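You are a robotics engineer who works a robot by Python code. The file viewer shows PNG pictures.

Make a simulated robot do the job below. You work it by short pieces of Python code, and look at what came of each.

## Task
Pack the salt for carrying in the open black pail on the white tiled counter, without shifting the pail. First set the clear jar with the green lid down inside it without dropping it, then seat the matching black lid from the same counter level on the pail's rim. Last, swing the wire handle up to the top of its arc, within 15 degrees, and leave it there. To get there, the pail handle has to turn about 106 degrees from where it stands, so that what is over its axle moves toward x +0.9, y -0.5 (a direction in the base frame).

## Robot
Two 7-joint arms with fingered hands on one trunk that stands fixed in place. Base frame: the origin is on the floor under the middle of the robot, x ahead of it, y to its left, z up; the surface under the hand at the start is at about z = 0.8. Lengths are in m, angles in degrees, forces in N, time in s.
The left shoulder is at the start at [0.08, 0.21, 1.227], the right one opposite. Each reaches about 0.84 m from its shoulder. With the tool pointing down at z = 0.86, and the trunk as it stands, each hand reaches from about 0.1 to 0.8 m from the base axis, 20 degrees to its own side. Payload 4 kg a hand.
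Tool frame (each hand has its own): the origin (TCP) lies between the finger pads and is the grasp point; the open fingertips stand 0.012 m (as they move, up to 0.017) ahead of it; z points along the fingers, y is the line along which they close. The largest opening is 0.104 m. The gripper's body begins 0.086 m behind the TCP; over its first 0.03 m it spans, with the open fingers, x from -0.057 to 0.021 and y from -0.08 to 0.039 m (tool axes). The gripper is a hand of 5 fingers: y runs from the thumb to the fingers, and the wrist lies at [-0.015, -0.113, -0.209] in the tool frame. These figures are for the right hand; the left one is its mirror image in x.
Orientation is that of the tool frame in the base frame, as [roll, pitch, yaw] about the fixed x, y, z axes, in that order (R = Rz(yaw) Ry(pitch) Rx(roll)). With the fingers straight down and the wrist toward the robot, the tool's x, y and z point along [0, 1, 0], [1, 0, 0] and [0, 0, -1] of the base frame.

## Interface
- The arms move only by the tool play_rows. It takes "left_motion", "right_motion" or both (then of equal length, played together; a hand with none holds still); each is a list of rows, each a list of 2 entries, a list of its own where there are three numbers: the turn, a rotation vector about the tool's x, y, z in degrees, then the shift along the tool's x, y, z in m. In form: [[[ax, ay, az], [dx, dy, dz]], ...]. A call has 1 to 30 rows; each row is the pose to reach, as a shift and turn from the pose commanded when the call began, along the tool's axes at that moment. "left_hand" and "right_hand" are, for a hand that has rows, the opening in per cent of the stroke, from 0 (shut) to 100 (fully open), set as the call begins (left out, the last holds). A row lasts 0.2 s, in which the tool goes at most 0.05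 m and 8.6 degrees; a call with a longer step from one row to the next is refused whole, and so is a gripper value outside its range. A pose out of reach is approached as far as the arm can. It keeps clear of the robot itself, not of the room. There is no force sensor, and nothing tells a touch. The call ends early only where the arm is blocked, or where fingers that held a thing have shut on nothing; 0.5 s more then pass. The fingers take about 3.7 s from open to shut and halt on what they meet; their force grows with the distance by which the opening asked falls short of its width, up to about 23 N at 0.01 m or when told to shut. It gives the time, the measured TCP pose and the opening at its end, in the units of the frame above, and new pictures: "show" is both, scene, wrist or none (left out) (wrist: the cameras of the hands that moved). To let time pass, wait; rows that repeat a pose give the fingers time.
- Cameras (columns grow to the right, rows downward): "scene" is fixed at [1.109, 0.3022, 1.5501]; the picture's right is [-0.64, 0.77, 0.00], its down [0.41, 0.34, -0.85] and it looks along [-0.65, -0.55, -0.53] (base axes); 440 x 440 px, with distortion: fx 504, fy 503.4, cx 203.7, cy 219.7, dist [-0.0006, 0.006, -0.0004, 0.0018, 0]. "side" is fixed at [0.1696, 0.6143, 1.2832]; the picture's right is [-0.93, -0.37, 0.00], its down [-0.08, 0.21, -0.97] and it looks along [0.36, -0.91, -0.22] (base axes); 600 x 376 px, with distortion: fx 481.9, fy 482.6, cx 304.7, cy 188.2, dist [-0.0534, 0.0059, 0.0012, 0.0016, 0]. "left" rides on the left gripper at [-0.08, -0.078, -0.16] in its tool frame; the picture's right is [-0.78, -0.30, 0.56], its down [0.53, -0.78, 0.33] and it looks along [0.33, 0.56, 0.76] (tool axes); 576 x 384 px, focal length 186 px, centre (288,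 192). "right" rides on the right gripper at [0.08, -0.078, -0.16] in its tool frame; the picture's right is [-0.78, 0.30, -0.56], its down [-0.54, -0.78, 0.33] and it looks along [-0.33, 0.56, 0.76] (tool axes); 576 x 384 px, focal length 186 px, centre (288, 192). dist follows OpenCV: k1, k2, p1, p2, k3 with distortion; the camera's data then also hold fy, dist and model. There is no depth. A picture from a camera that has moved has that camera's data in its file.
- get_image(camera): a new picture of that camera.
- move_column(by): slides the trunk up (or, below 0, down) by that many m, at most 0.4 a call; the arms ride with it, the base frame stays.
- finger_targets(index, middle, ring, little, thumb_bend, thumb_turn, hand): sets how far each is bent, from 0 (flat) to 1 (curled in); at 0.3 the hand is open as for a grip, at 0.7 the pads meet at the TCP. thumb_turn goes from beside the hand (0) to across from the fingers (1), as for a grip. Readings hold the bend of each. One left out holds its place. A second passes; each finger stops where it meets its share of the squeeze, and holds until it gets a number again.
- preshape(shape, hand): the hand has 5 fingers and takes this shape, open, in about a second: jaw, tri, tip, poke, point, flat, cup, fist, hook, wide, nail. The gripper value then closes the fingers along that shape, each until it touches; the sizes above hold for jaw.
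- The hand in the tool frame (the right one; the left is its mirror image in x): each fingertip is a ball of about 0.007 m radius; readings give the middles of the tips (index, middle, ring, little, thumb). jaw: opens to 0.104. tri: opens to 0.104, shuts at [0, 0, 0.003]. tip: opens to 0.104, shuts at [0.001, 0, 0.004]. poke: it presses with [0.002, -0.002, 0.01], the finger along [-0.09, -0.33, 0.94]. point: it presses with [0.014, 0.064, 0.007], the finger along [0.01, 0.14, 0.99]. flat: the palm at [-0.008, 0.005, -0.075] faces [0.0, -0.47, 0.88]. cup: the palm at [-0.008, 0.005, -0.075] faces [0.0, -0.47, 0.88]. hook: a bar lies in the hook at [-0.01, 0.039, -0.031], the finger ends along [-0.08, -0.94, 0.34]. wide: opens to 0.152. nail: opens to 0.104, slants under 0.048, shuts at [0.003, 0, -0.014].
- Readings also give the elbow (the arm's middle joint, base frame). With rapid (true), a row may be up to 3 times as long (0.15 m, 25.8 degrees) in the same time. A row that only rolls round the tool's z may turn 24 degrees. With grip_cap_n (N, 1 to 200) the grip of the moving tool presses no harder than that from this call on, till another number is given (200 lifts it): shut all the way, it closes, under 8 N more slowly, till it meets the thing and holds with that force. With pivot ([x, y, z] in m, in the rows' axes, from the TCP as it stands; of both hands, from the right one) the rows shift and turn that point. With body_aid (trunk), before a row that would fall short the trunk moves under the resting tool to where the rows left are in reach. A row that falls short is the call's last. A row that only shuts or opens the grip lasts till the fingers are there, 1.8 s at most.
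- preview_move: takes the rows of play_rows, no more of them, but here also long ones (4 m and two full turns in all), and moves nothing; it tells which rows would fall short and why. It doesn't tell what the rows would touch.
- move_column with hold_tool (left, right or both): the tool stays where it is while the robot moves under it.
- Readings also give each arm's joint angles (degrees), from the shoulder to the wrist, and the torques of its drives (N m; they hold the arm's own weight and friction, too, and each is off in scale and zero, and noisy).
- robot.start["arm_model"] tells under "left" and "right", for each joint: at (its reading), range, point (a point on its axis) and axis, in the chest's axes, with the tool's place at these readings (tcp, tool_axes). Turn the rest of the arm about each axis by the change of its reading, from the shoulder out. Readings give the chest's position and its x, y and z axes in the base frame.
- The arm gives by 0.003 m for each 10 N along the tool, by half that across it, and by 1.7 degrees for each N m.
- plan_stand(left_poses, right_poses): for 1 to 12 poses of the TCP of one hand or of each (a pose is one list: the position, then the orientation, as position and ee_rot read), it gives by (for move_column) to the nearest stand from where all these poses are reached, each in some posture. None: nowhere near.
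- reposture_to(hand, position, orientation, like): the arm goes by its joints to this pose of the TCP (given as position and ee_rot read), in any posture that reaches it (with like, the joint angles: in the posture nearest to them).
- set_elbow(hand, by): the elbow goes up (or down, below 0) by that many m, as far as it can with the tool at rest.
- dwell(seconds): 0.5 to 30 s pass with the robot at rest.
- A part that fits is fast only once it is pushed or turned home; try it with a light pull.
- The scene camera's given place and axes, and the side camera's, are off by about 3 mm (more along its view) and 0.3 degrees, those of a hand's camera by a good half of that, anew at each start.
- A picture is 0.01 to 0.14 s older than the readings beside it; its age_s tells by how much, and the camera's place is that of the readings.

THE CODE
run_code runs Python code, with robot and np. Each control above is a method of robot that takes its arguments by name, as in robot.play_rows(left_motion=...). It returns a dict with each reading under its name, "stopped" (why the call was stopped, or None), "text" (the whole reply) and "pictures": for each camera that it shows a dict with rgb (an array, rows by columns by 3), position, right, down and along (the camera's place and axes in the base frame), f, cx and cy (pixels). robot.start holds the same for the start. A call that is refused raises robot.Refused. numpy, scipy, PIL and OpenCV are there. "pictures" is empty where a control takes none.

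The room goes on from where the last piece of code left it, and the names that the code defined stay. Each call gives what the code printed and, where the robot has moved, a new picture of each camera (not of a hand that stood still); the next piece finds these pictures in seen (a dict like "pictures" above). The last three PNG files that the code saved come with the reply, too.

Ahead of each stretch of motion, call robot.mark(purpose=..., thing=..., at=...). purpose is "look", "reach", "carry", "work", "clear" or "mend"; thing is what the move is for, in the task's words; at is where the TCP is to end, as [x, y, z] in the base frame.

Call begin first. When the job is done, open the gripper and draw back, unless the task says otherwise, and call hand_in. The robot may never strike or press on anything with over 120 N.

Request:
begin()

```text
The code runs in /workdir/runs/start0.
clock: 0.0
left_position: [0.5908, 0.0087, 1.2939]
left_ee_rot: [-179.7, 0.0, 90.0]
left_opening: 0.1036
left_shape: jaw
left_bend: [0.3, 0.3, 0.3, 0.3, 0.3, 0.97]
left_fingertips: [[-0.0068, 0.0586, 0.0034], [0.011, 0.0594, 0.0044], [0.0284, 0.0601, 0.0005], [0.0428, 0.0577, -0.0194], [-0.0002, -0.0585, 0.0021]]
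left_joint angles: [-9.3, 99.7, -30.3, 54.2, 23.3, -113.4, 31.4]
left_joint torques: [0.4, 13.93, 1.86, 1.8, -0.51, 0.81, 0.14]
left_elbow: [0.3734, 0.1716, 1.2632]
right_position: [0.3956, -0.441, 1.2343]
right_ee_rot: [-179.9, 0.0, 90.0]
right_opening: 0.1038
right_shape: jaw
right_bend: [0.3, 0.3, 0.3, 0.3, 0.3, 0.97]
right_fingertips: [[0.0067, 0.0581, 0.0031], [-0.0111, 0.0594, 0.0042], [-0.0279, 0.0588, -0.0003], [-0.0428, 0.0572, -0.0187], [0.0, -0.0585, 0.0022]]
right_joint angles: [75.3, 84.3, -27.8, 93.1, 76.6, -115.4, 5.4]
right_joint torques: [-0.07, 11.64, 2.25, 0.47, -0.22, 0.71, -0.11]
right_elbow: [0.1426, -0.4992, 1.179]
trunk travel left (down, up): [-0.602, 0.238]
chest position: [0.004, -0.0011, 1.2278]
chest axes: [[1.0, 0.0002, -0.0027], [-0.0002, 1.0, 0.0015], [0.0027, -0.0015, 1.0]]
at 0 s; pictures: scene, right, left, side
```

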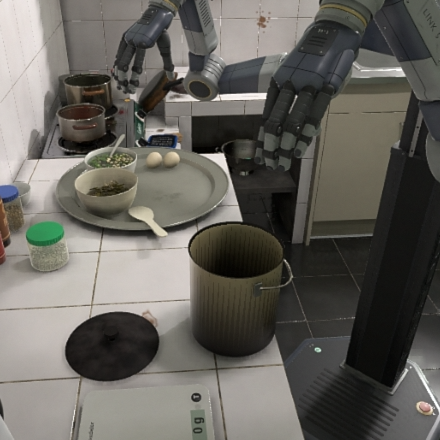

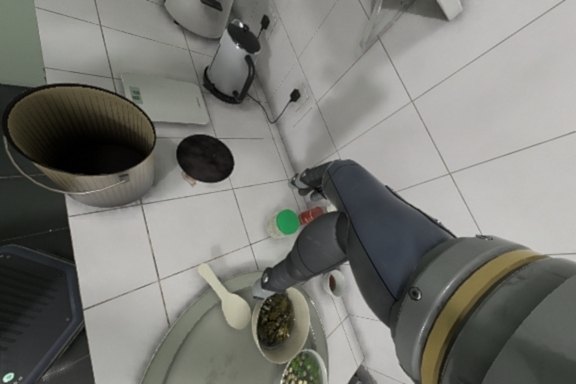

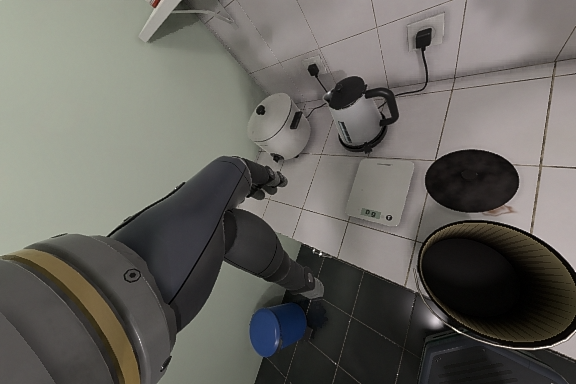

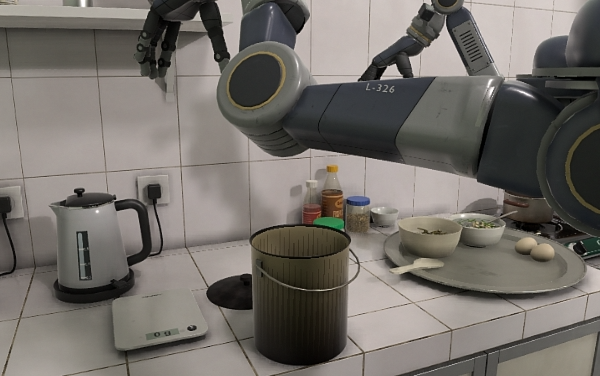

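```python
import numpy as np, cv2, json
from PIL import Image
S=robot.start
print({k:v for k,v in S.items() if k not in('pictures','text')})
for k,p in S['pictures'].items():
    print(k,{a:(b if a!='rgb' else b.shape) for a,b in p.items()})
def up(p,name,box=None,s=3):
    im=Image.fromarray(np.asarray(p['rgb']).astype(np.uint8))
    if box: im=im.crop(box)
    im=im.resize((im.width*s,im.height*s),Image.BICUBIC); im.save(name)
P0=S['pictures']
up(P0['scene'],'a.png');up(P0['side'],'b.png',s=2);up(P0['right'],'c.png',s=2)
```

```text
{'stopped': None, 'clock': 0.0, 'left_position': [0.5908, 0.0087, 1.2939], 'left_ee_rot': [-179.7, 0.0, 90.0], 'left_opening': 0.1036, 'left_shape': 'jaw', 'left_bend': [0.3, 0.3, 0.3, 0.3, 0.3, 0.97], 'left_fingertips': [[-0.0068, 0.0586, 0.0034], [0.011, 0.0594, 0.0044], [0.0284, 0.0601, 0.0005], [0.0428, 0.0577, -0.0194], [-0.0002, -0.0585, 0.0021]], 'left_joint angles': [-9.3, 99.7, -30.3, 54.2, 23.3, -113.4, 31.4], 'left_joint torques': [0.4, 13.93, 1.86, 1.8, -0.51, 0.81, 0.14], 'left_elbow': [0.3734, 0.1716, 1.2632], 'right_position': [0.3956, -0.441, 1.2343], 'right_ee_rot': [-179.9, 0.0, 90.0], 'right_opening': 0.1038, 'right_shape': 'jaw', 'right_bend': [0.3, 0.3, 0.3, 0.3, 0.3, 0.97], 'right_fingertips': [[0.0067, 0.0581, 0.0031], [-0.0111, 0.0594, 0.0042], [-0.0279, 0.0588, -0.0003], [-0.0428, 0.0572, -0.0187], [0.0, -0.0585, 0.0022]], 'right_joint angles': [75.3, 84.3, -27.8, 93.1, 76.6, -115.4, 5.4], 'right_joint torques': [-0.07, 11.64, 2.25, 0.47, -0.22, 0.71, -0.11], 'right_elbow': [0.1426, -0.4992, 1.179], 'trunk travel left (down, up)': [-0.602, 0.238], 'chest position': [0.004, -0.0011, 1.2278], 'chest axes': [[1.0, 0.0002, -0.0027], [-0.0002, 1.0, 0.0015], [0.0027, -0.0015, 1.0]], 'arm_model': {'left': {'at': [-9.27, 99.68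, -30.28, 54.23, 23.3, -113.35, 31.39], 'range': [[-107.0, 107.0], [-66.0, 124.0], [-147.0, 147.0], [2.0, 147.0], [-164.0, 164.0], [-115.0, 115.0], [-172.0, 172.0]], 'point': [[0.0766, 0.212, 0.07], [0.0767, 0.2119, 0.0], [0.1643, 0.1976, 0.0154], [0.373, 0.1738, 0.0343], [0.3915, 0.1251, 0.1174], [0.4699, 0.0279, 0.2787], [0.5122, 0.0278, 0.2229]], 'axis': [[-0.0027, 0.0015, 1.0], [-0.1611, -0.9869, 0.0011], [-0.9724, 0.1586, -0.171], [-0.0542, -0.8667, -0.4958], [-0.3843, 0.4764, -0.7908], [-0.4143, -0.8545, -0.3134], [-0.6051, 0.0014, 0.7961]], 'slides': [False, False, False, False, False, False, False], 'tcp': [0.5842, 0.0125, 0.07], 'tool_axes': [[-0.0004, 1.0, -0.002], [1.0, 0.0004, 0.0041], [0.0041, -0.002, -1.0]]}, 'right': {'at': [75.32, 84.29, -27.82, 93.09, 76.64, -115.38, 5.39], 'range': [[-107.0, 107.0], [-66.0, 124.0], [-147.0, 147.0], [2.0, 147.0], [-164.0, 164.0], [-115.0, 115.0], [-172.0, 172.0]], 'point': [[0.0766, -0.208, 0.0706], [0.0767, -0.2081, 0.0006], [0.0995, -0.2948, -0.0081], [0.143, -0.4976, -0.0462], [0.1814, -0.4701, 0.0398], [0.2746, -0.4525, 0.2203], [0.317, -0.4526, 0.1646]], 'axis': [[0.0027, -0.0015, -1.0], [-0.9674, -0.2534, -0.0022], [0.2524, -0.9627, -0.0974], [-0.845, -0.2683, 0.4626], [0.4572, 0.0864, 0.8852], [0.0748, -0.9955, 0.0585], [0.6047, -0.0014, -0.7964]], 'slides': [False, False, False, False, False, False, False], 'tcp': [0.3889, -0.4379, 0.0115], 'tool_axes': [[0.0001, 1.0, -0.0017], [1.0, -0.0001, 0.0036], [0.0036, -0.0017, -1.0]]}}}
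scene {'position': array([1.109 , 0.3022, 1.5501]), 'right': array([-0.6429,  0.766 ,  0.    ]), 'down': array([ 0.4063,  0.341 , -0.8477]), 'along': array([-0.6493, -0.545 , -0.5305]), 'f': 504.0, 'cx': 203.7, 'cy': 219.7, 'fy': 503.4, 'dist': array([-0.0006,  0.006 , -0.0004,  0.0018,  0.    ]), 'model': 'radial', 'age_s': 0.124, 'rgb': (440, 440, 3)}
right {'position': array([ 0.3169, -0.3624,  1.3956]), 'right': array([ 0.2983, -0.7763,  0.5553]), 'down': array([-0.7775, -0.5351, -0.3304]), 'along': array([ 0.5536, -0.3333, -0.7632]), 'f': 186.3, 'cx': 288.0, 'cy': 192.0, 'age_s': 0.03, 'rgb': (384, 576, 3)}
left {'position': array([ 0.5142, -0.0719,  1.4531]), 'right': array([-0.2961, -0.7756, -0.5575]), 'down': array([-0.7779,  0.5344, -0.3305]), 'along': array([ 0.5543,  0.3359, -0.7615]), 'f': 186.3, 'cx': 288.0, 'cy': 192.0, 'age_s': 0.041, 'rgb': (384, 576, 3)}
side {'position': array([0.1696, 0.6143, 1.2832]), 'right': array([-0.9287, -0.3707,  0.    ]), 'down': array([-0.0829,  0.2077, -0.9747]), 'along': array([ 0.3614, -0.9052, -0.2236]), 'f': 481.9, 'cx': 304.7, 'cy': 188.2, 'fy': 482.6, 'dist': array([-0.0534,  0.0059,  0.0012,  0.0016,  0.    ]), 'model': 'radial', 'age_s': 0.12, 'rgb': (376, 600, 3)}
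at 0 s; pictures: a.png, b.png, c.png
```

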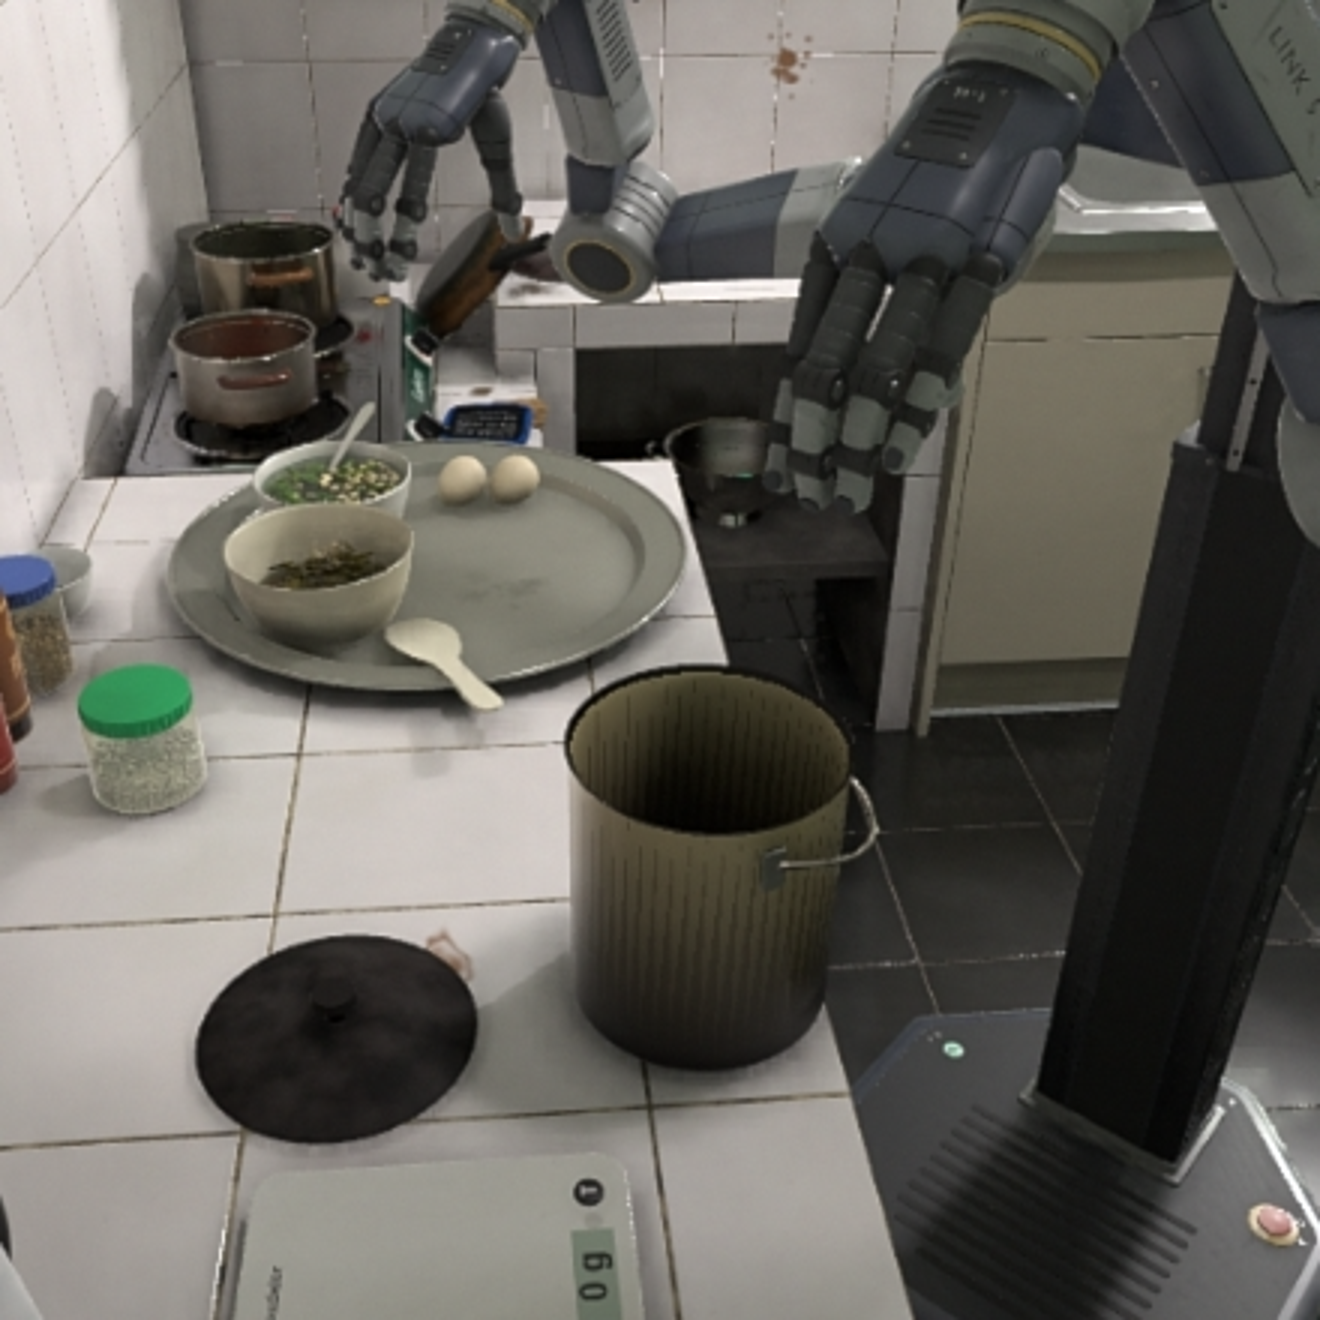

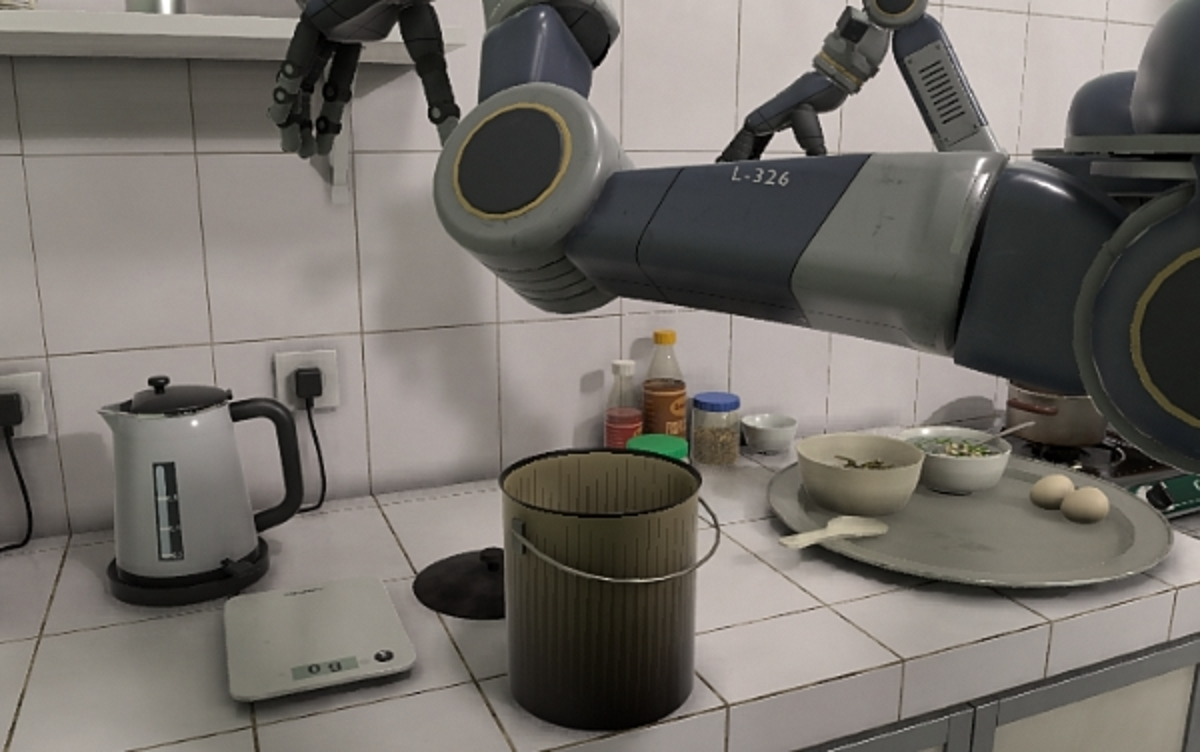

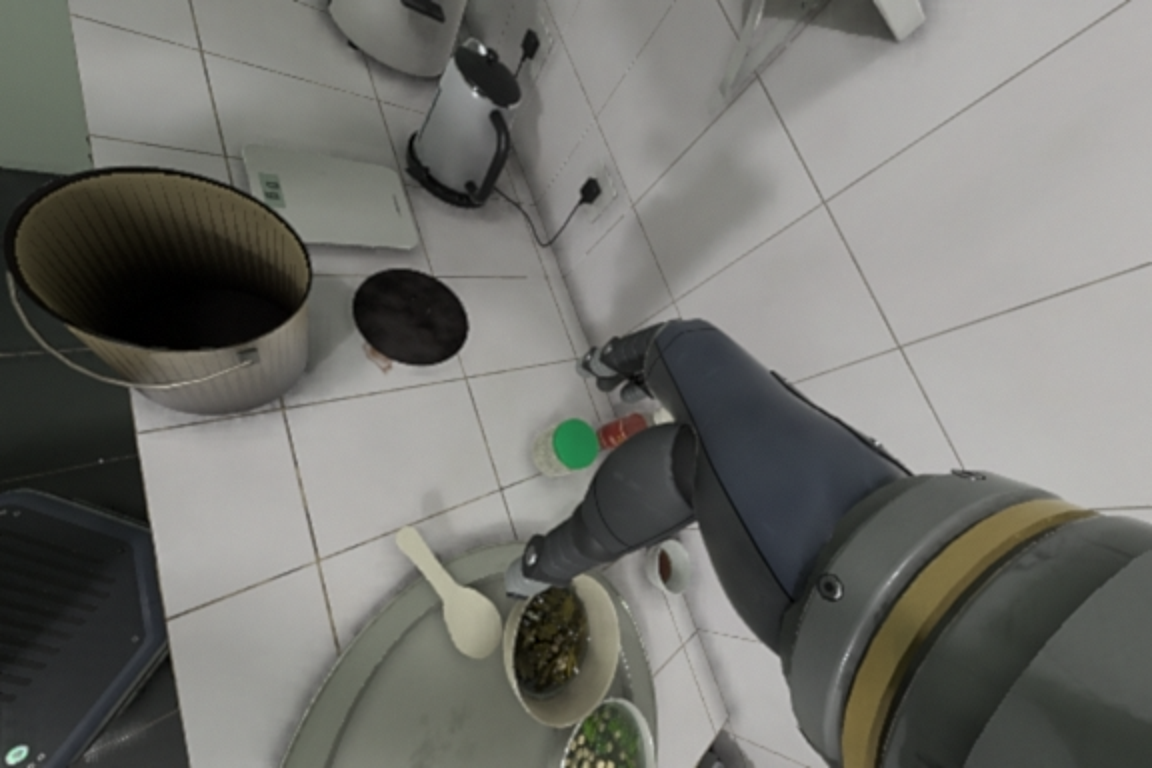

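```python
from scipy.spatial.transform import Rotation as Rot, Slerp
from scipy.optimize import least_squares
def camR(p):
    R=np.array([p['right'],p['down'],p['along']],float)
    u,s,vt=np.linalg.svd(R); return u@vt
def Kd(p):
    K=np.array([[p['f'],0,p['cx']],[0,p.get('fy',p['f']),p['cy']],[0,0,1]],float)
    return K,np.array(p.get('dist',np.zeros(5)),float)
def proj(p,X):
    X=np.atleast_2d(np.array(X,float)); K,d=Kd(p)
    Xc=(X-np.array(p['position']))@camR(p).T
    uv,_=cv2.projectPoints(Xc,np.zeros(3),np.zeros(3),K,d); return uv.reshape(-1,2)
def ray(p,uv):
    K,d=Kd(p); n=cv2.undistortPoints(np.array([[uv]],float),K,d).ravel()
    v=camR(p).T@np.array([n[0],n[1],1]); return np.array(p['position'],float),v/np.linalg.norm(v)
def onz(p,uv,z):
    o,v=ray(p,uv); return o+v*(z-o[2])/v[2]
def tri(obs):
    A=np.zeros((3,3));b=np.zeros(3)
    for p,uv in obs:
        o,v=ray(p,uv);M=np.eye(3)-np.outer(v,v);A+=M;b+=M@o
    X=np.linalg.solve(A,b)
    return X,[np.round(proj(p,X)[0]-uv,1) for p,uv in obs]
from PIL import ImageDraw
def crop(p,name,box,s=8,gam=1.0,pts=None,grid=10,lines=None):
    a=np.asarray(p['rgb']).astype(float)/255
    a=(a**gam*255).astype(np.uint8)
    im=Image.fromarray(a).crop(box); im=im.resize((im.width*s,im.height*s),Image.BICUBIC)
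    d=ImageDraw.Draw(im)
    f=lambda u,v:((u+0.5-box[0])*s,(v+0.5-box[1])*s)
    if grid:
        for u in range((box[0]//grid+1)*grid,box[2],grid):
            x,_=f(u,0); d.line([(x,0),(x,8)],fill=(255,255,0)); d.text((x+2,8),str(u),fill=(255,0,0))
        for v in range((box[1]//grid+1)*grid,box[3],grid):
            _,y=f(0,v); d.line([(0,y),(8,y)],fill=(255,255,0)); d.text((10,y-5),str(v),fill=(255,0,0))
    cols=[(255,0,0),(0,255,255),(255,0,255),(0,255,0),(255,255,0),(0,0,255)]
    if pts is not None:
        for i,X in enumerate(pts):
            for u,v in proj(p,X):
                x,y=f(u,v); d.ellipse([x-1.5,y-1.5,x+1.5,y+1.5],fill=cols[i%6])
    if name: im.save(name)
    return im
crop(P0['scene'],'a.png',(170,205,310,365),s=7,gam=0.7)
crop(P0['side'],'b.png',(195,200,375,372),s=6,gam=0.7)
crop(P0['left'],'c.png',(400,135,576,365),s=5,gam=0.6)
```

```text
at 0 s; pictures: a.png, b.png, c.png
```

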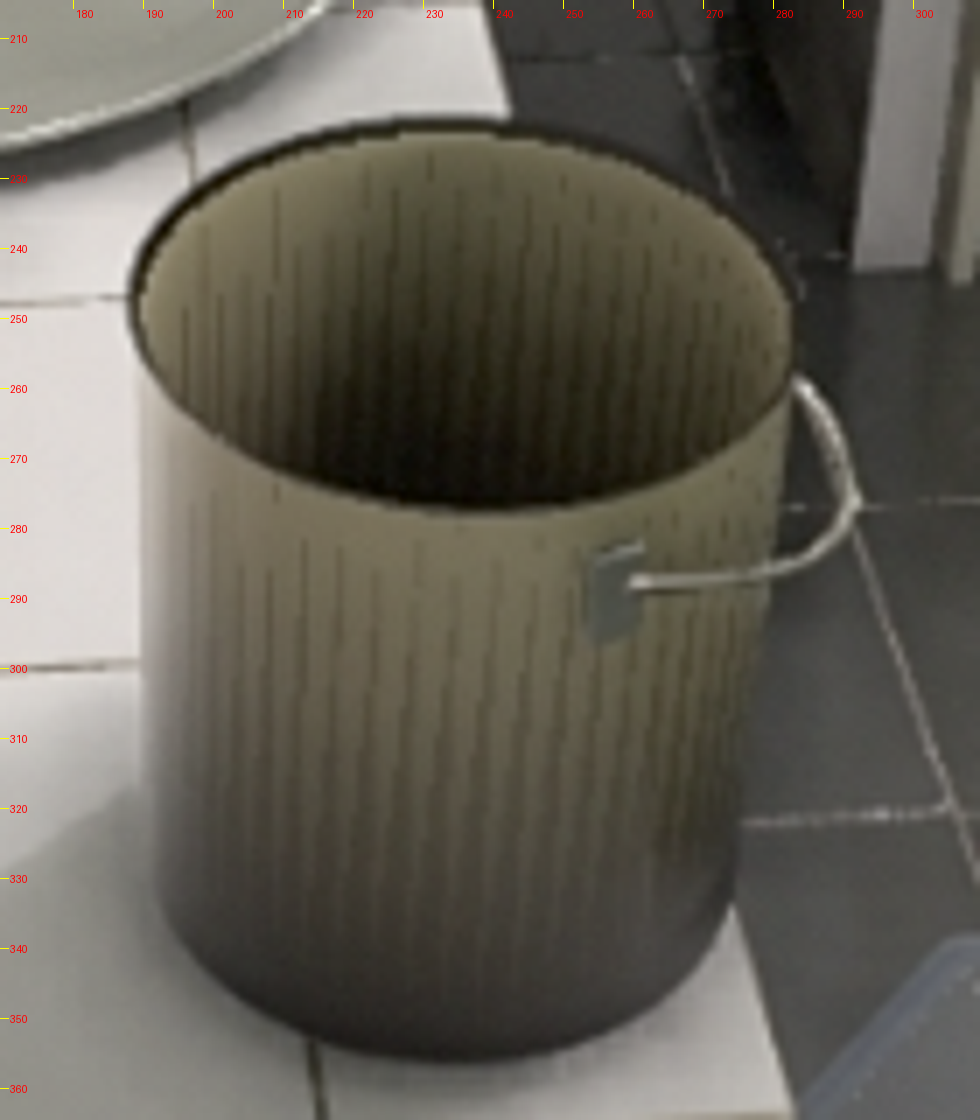

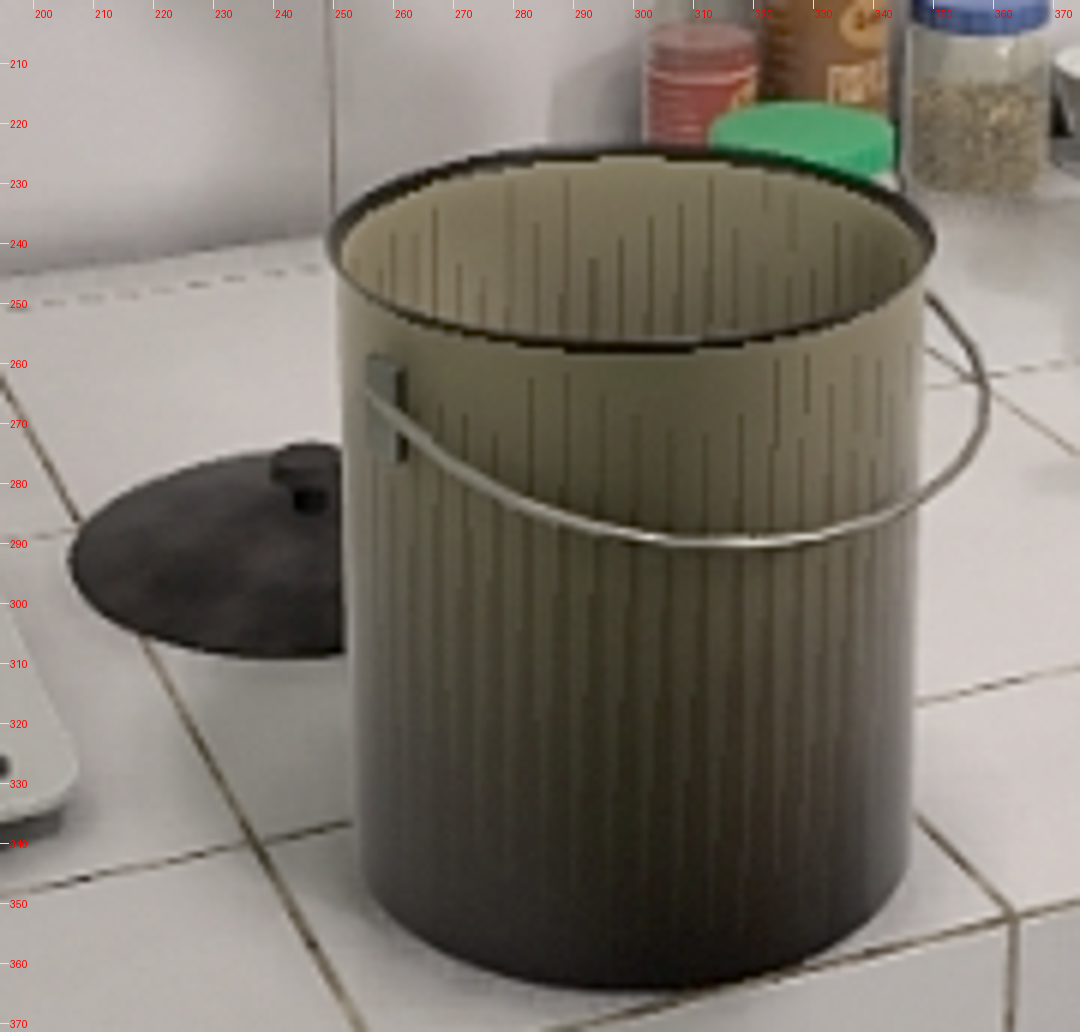

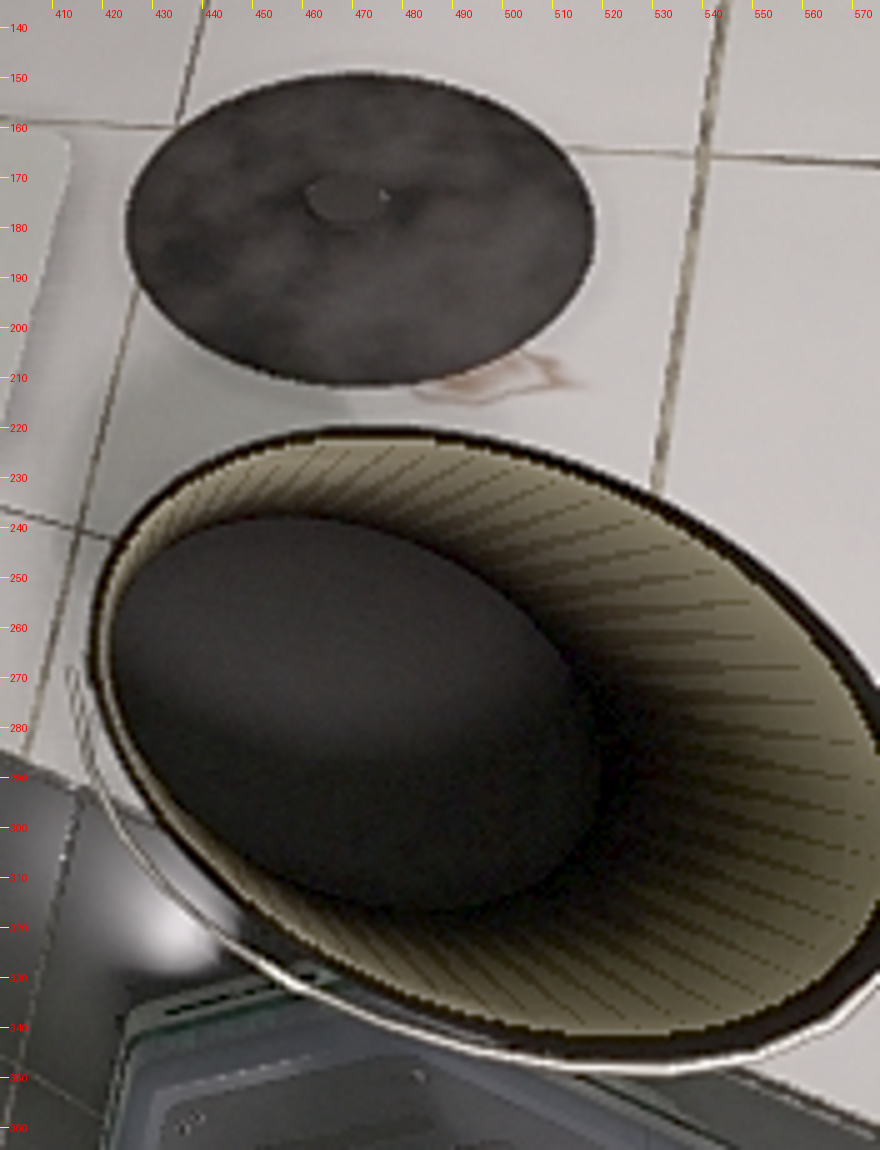

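```python
def c2p(box,s,pts): return [((x/s)+box[0]-0.5,(y/s)+box[1]-0.5) for x,y in pts]
def circ(c,r,n=72):
    t=np.linspace(0,2*np.pi,n,endpoint=False); return np.c_[c[0]+r*np.cos(t),c[1]+r*np.sin(t),np.full(n,c[2])]
def fitcirc(obs,x0):
    def res(x):
        out=[]
        for p,pts in obs:
            uv=proj(p,circ(x[:3],x[3],1440))
            for q in pts: out.append(np.min(np.linalg.norm(uv-q,axis=1)))
        return np.array(out)
    def res2(x):
        out=[]
        for p,pts in obs:
            for q in pts:
                X=onz(p,q,x[2]); out.append(np.linalg.norm(X[:2]-x[:2])-x[3])
        return np.array(out)
    r=least_squares(res2,x0); 
    return r.x,np.round(res2(r.x)*1000,1)
bs=(170,205,310,365);bd=(195,200,375,372);bl=(400,135,576,365)
rim_s=c2p(bs,7,[(128,300),(165,215),(260,150),(430,117),(600,140),(720,205),(795,320),(745,440),(640,495),(490,517),(330,497),(200,428)])
rim_d=c2p(bd,6,[(326,242),(380,190),(500,155),(630,144),(780,157),(900,198),(937,240),(880,305),(780,339),(640,353),(480,338),(370,298)])
rim_l=c2p(bl,5,[(88,640),(120,535),(220,455),(370,425),(550,450),(720,528),(850,660),(850,990),(740,1045),(610,1058),(440,1030),(280,955),(150,820)])
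rim_r=[((x/2)-.5,(y/2)-.5) for x,y in [(5,245),(40,188),(130,167),(220,181),(290,225),(313,275),(285,325),(190,351),(90,333),(25,290)]]
x,r=fitcirc([(P0['scene'],rim_s),(P0['side'],rim_d),(P0['left'],rim_l),(P0['right'],rim_r)],[0.5,-0.1,1.0,0.09]);print(x,r)
x,r=fitcirc([(P0['scene'],rim_s),(P0['side'],rim_d)],[0.5,-0.1,1.0,0.09]);print(x,r)
# tile corners
print(tri([(P0['scene'],(650/3-.5,1107/3-.5)),(P0['side'],c2p(bd,6,[(255,845)])[0]),(P0['left'],c2p(bl,5,[(78,530)])[0])]))
print(tri([(P0['scene'],(241/3-.5,1133/3-.5)),(P0['left'],c2p(bl,5,[(177,127)])[0])]))
print(tri([(P0['scene'],(275/3-.5,915/3-.5)),(P0['left'],c2p(bl,5,[(703,156)])[0]),(P0['right'],(466/2-.5,377/2-.5))]))
crop(P0['scene'],'a.png',(55,300,170,390),s=9,gam=0.5)
crop(P0['scene'],'b.png',(0,175,90,285),s=10,gam=0.8)
crop(P0['right'],'c.png',(165,120,345,260),s=6,gam=0.6)
```

```text
[ 0.47975457 -0.14770343  1.00187445  0.09105309] [-0.9  2.7  6.5  8.1  6.1  0.4 -2.7 -2.9 -3.7 -4.5 -4.  -4.8  3.3  1.9
  1.1  0.6 -2.1 -4.1 -3.3 -1.1  3.6  6.1  5.5  3.1  2.1  2.4  2.1  1.5
  1.2  0.5 -3.1 -3.5 -3.  -2.1  0.6  3.5  2.  -2.3 -2.1 -3.5 -2.2 -2.2
 -0.8 -0.  -1.6 -2.1 -2.2]
[ 0.47846307 -0.14812471  1.00183068  0.09169522] [-1.1  1.9  5.1  6.3  4.2 -1.3 -3.8 -3.2 -3.5 -4.  -3.3 -4.4  4.   2.6
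  1.4  0.2 -3.2 -5.9 -5.3 -2.9  2.2  5.3  5.3  3.4]
(array([ 0.59186173, -0.10067714,  0.80348941]), [array([0.3, 2.2]), array([ 0.7, -1.8]), array([0.4, 0.5])])
(array([ 0.7705416 , -0.27959979,  0.8098702 ]), [array([0.5, 0.2]), array([ 0.2, -0.3])])
(array([ 0.62776904, -0.4207691 ,  0.8070347 ]), [array([0.8, 1. ]), array([2. , 0.2]), array([ 0.6, -0.7])])
at 0 s; pictures: a.png, b.png, c.png
```

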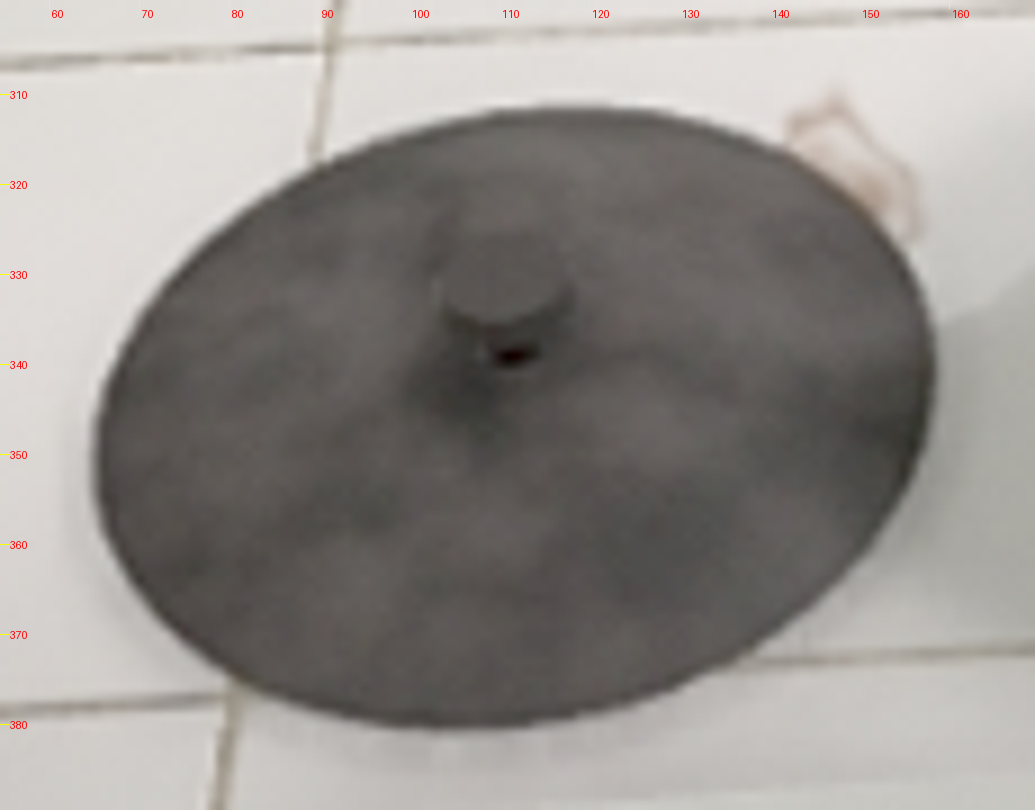

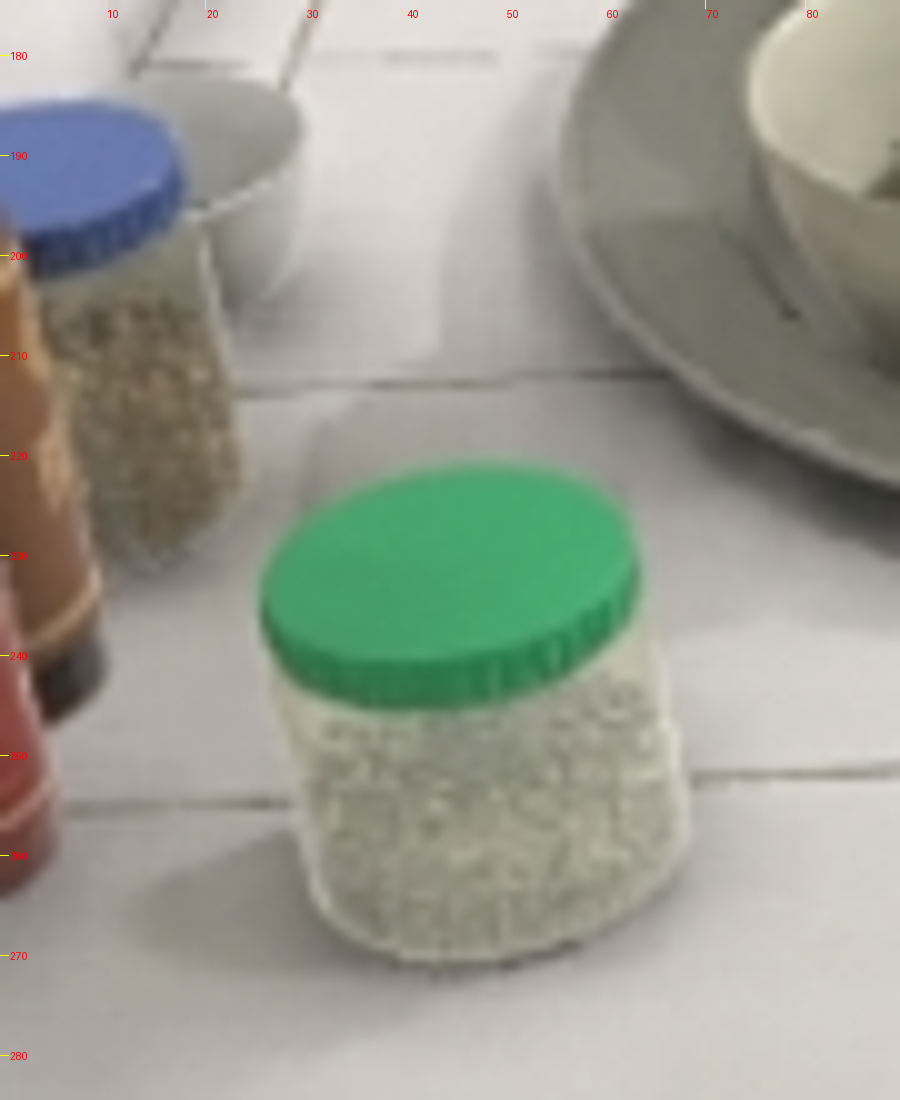

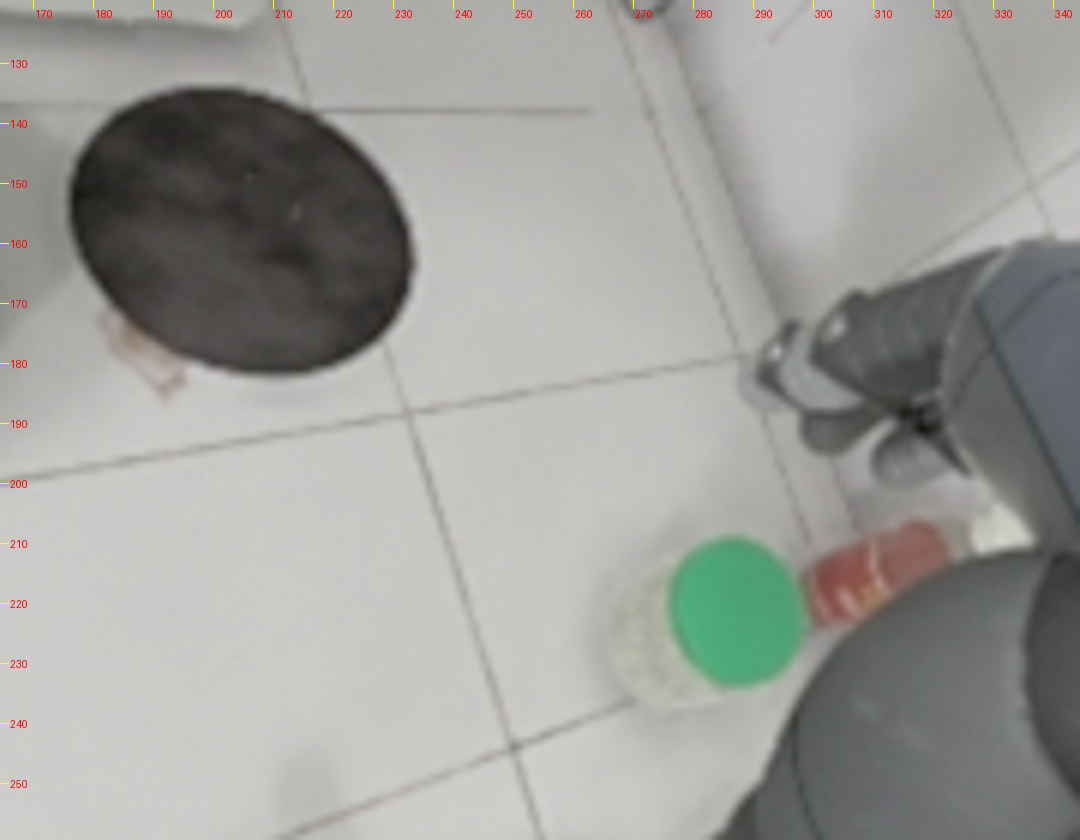

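```python
from scipy.ndimage import map_coordinates, gaussian_filter
def gridpt(g,i,j):
    x0,y0,z0,th,a,b=g
    u=np.array([np.cos(th),np.sin(th)]);v=np.array([np.sin(th),-np.cos(th)])
    i=np.atleast_1d(i).astype(float);j=np.atleast_1d(j).astype(float)
    i,j=np.broadcast_arrays(i,j)
    xy=np.array([x0,y0])+np.outer(i*a,u)+np.outer(j*b,v)
    return np.c_[xy,np.full(len(xy),z0)]
g0=np.array([0.592,-0.101,0.806,np.radians(-45),0.252,0.2])
allp=np.vstack([gridpt(g0,i,j) for i in range(-1,3) for j in range(-3,5)])
crop(P0['scene'],'a.png',(0,140,330,440),s=3,pts=[allp],grid=20)
crop(P0['side'],'b.png',(0,220,600,376),s=2,pts=[allp],grid=20)
im1=crop(P0['left'],None,(230,50,576,384),s=2,pts=[allp],grid=20);im2=crop(P0['right'],None,(0,0,346,384),s=2,pts=[allp],grid=20)
def cat(ims,name):
    W=sum(i.width for i in ims);H=max(i.height for i in ims);o=Image.new('RGB',(W,H));x=0
    for i in ims:o.paste(i,(x,0));x+=i.width
    o.save(name)
cat([im1,im2],'c.png')
```

```text
at 0 s; pictures: a.png, b.png, c.png
```

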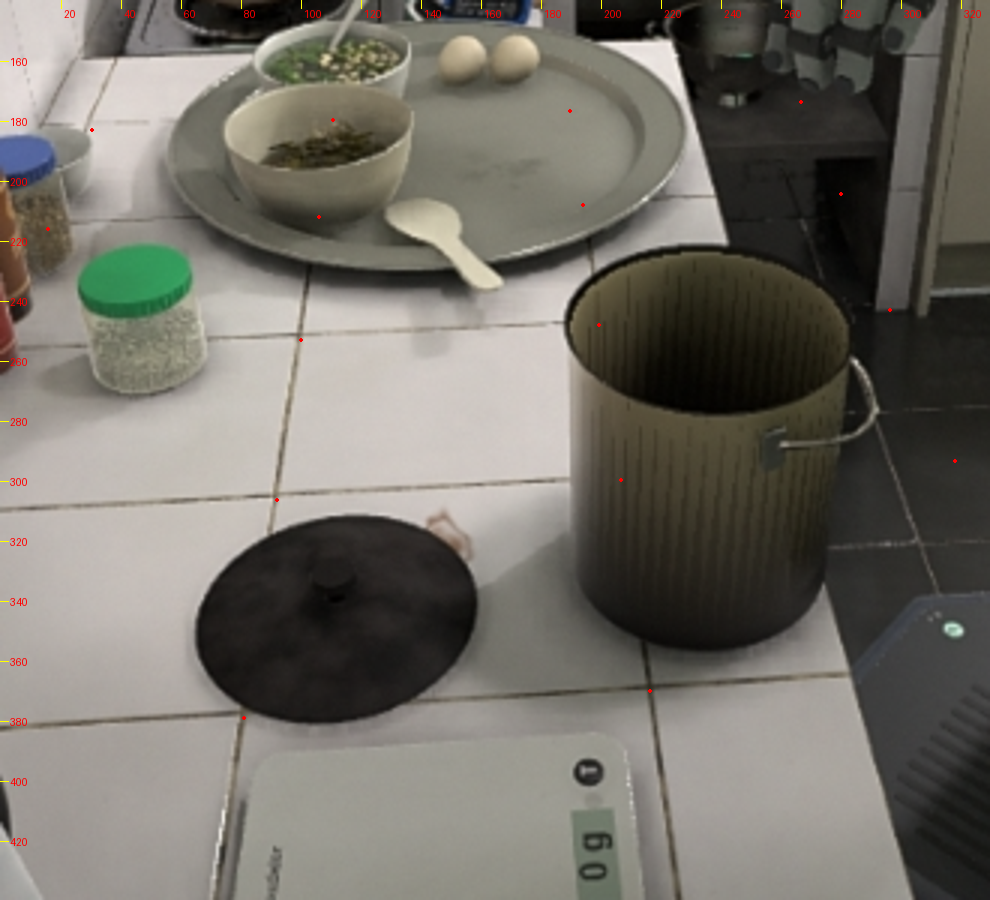

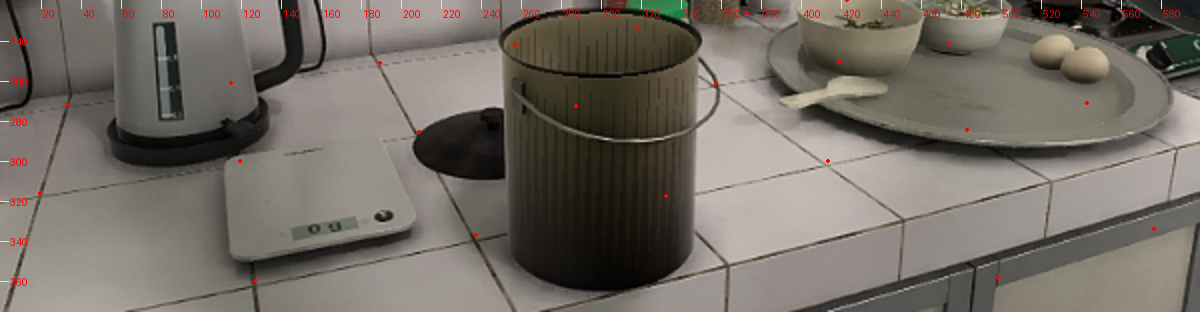

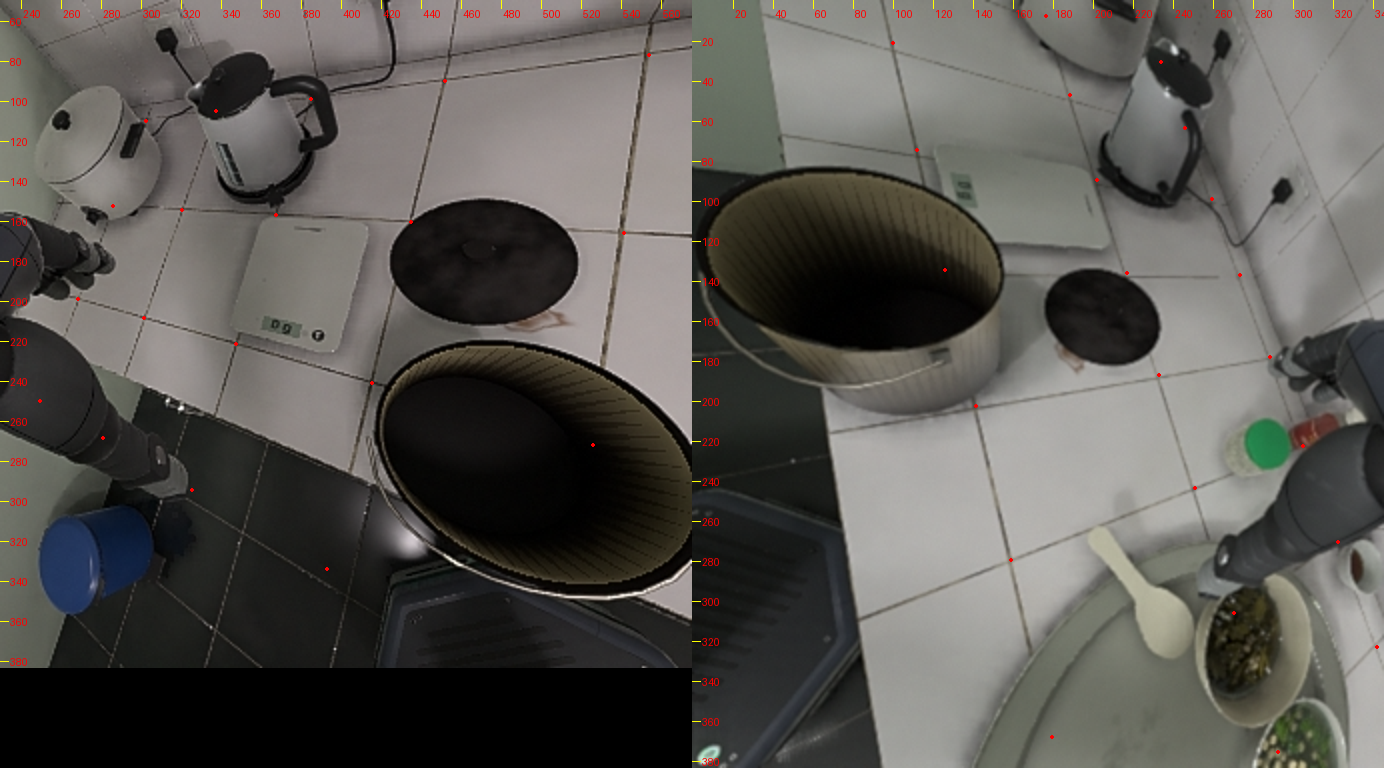

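```python
def gray(p): return np.asarray(p['rgb']).astype(float).mean(2)
def detect_lines(p,g,w=4,minb=85):
    G=gray(p);H,W=G.shape;out=[]
    L=[('i',i,np.arange(-2.5,3.5,0.05)) for i in (0,1)]+[('j',j,np.arange(-0.45,1.9,0.04)) for j in range(-2,4)]
    for kind,k,ts in L:
        for t in ts:
            if abs(t-round(t))<0.08: continue
            X=gridpt(g,k,t) if kind=='i' else gridpt(g,t,k)
            X2=gridpt(g,k,t+0.01) if kind=='i' else gridpt(g,t+0.01,k)
            if (X[0]-p['position'])@p['along']<0.1: continue
            a=proj(p,X)[0];b=proj(p,X2)[0]
            if not(8<a[0]<W-8 and 8<a[1]<H-8): continue
            d=(b-a)/np.linalg.norm(b-a);n=np.array([-d[1],d[0]])
            s=np.arange(-w-3,w+3.01,0.25)
            prof=np.mean([map_coordinates(G,[(a[1]+s*n[1]+q*d[1]),(a[0]+s*n[0]+q*d[0])],order=1) for q in(-1.5,-.75,0,.75,1.5)],0)
            base=np.median(prof)
            if base<minb or abs(prof[:6].mean()-prof[-6:].mean())>8 or prof.max()>base+12: continue
            m=np.argmin(prof);dep=base-prof[m]
            if dep<12 or abs(s[m])>w: continue
            ww=np.clip(base-prof-0.3*dep,0,None)
            if (ww>0).sum()>18: continue
            ww[np.abs(s-s[m])>2.5]=0
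            out.append((kind,k,t,a+n*(ww@s/ww.sum())))
    return out
def adj(p,d):
    q=dict(p);R=Rot.from_rotvec(d[3:6]).as_matrix()
    q['position']=np.array(p['position'])+d[:3]
    for k in('right','down','along'):q[k]=R@np.array(p[k])
    return q
def line_res(p,g,obs):
    I=np.array([o[1] if o[0]=='i' else o[2] for o in obs]);J=np.array([o[2] if o[0]=='i' else o[1] for o in obs])
    isI=np.array([o[0]=='i' for o in obs]);uv=np.array([o[3] for o in obs])
    a=proj(p,gridpt(g,I,J));b=proj(p,gridpt(g,I+0.01*(~isI),J+0.01*isI))
    d=b-a;d/=np.linalg.norm(d,axis=1)[:,None]
    e=uv-a;return e[:,0]*-d[:,1]+e[:,1]*d[:,0]
names=['scene','side','left','right']
sig={'scene':(0.003,0.3),'side':(0.003,0.3),'left':(0.002,0.2),'right':(0.002,0.2)}
x=np.r_[g0,np.zeros(24)]
for it in range(3):
    C={n:adj(P0[n],x[6+6*k:12+6*k]) for k,n in enumerate(names)}
    OB={n:detect_lines(C[n],x[:6],w=4 if it==0 else 2) for n in names}
    def res(x):
        o=[]
        for k,n in enumerate(names):
            d=x[6+6*k:12+6*k]
            o.append(line_res(adj(P0[n],d),x[:6],OB[n])/0.5)
            o.append(d[:3]/sig[n][0]);o.append(d[3:]/np.radians(sig[n][1]))
        return np.concatenate(o)
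    r=least_squares(res,x,loss='soft_l1',x_scale=0.01);x=r.x
    print({n:len(OB[n]) for n in names},x[:6],np.degrees(x[3]))
G0=x[:6];DX={n:x[6+6*k:12+6*k] for k,n in enumerate(names)}
C={n:adj(P0[n],DX[n]) for n in names}
for n in names: print(n,np.round(DX[n][:3]*1000,1),np.round(np.degrees(DX[n][3:]),2),np.std(line_res(C[n],G0,OB[n])))
cov=np.linalg.inv(r.jac.T@r.jac);print(np.sqrt(np.diag(cov))[:6])
print(fitcirc([(C['scene'],rim_s),(C['side'],rim_d),(C['left'],rim_l),(C['right'],rim_r)],[0.5,-0.1,1.0,0.09]))
```

```text
{'scene': 74, 'side': 95, 'left': 122, 'right': 171} [ 0.59121823 -0.10051132  0.80047243 -0.78558965  0.25309827  0.19969526] -45.01097116988925
{'scene': 96, 'side': 110, 'left': 138, 'right': 192} [ 0.59106739 -0.10028043  0.80002311 -0.78557759  0.2531616   0.19974929] -45.01028017505459
{'scene': 96, 'side': 110, 'left': 138, 'right': 192} [ 0.59106694 -0.1002754   0.80001349 -0.78557271  0.25316319  0.19975018] -45.010000860150356
scene [ 0.5 -0.9 -1. ] [ 0.39 -0.1   0.04] 0.11735120746702454
side [-0.3 -0.2  1.2] [ 0.06  0.13 -0.04] 0.2918678856947479
left [-0.6  2.2 -2.7] [-0.11  0.11 -0.04] 0.12853621200457832
right [ 0.5 -1.2  2.4] [ 0.2  -0.06  0.01] 0.12916615558467445
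[0.00151125 0.00175221 0.00277687 0.00181917 0.00084261 0.00059945]
(array([ 0.48141464, -0.14539598,  1.00099883,  0.09092208]), array([-1.3, -0.9,  0.2,  0.4, -0.6, -3.9, -3.2, -0.2,  0.4,  0.4,  0.9,
       -1.3, -0.3, -0. ,  1.5,  3.1,  2.4,  0.9,  0.6, -0.1,  2.4,  3.2,
        1.4, -1.3, -0.4, -0.8, -1.2, -1.2, -0.2,  0.4, -1.9, -0.5,  0. ,
        0.6,  2.5,  4.3,  1.3, -1.7, -0.7, -1.4,  0.1, -0.2,  0.7,  0.9,
       -1.3, -2. , -1.9]))
at 0 s; pictures: none, as the robot has not moved
```

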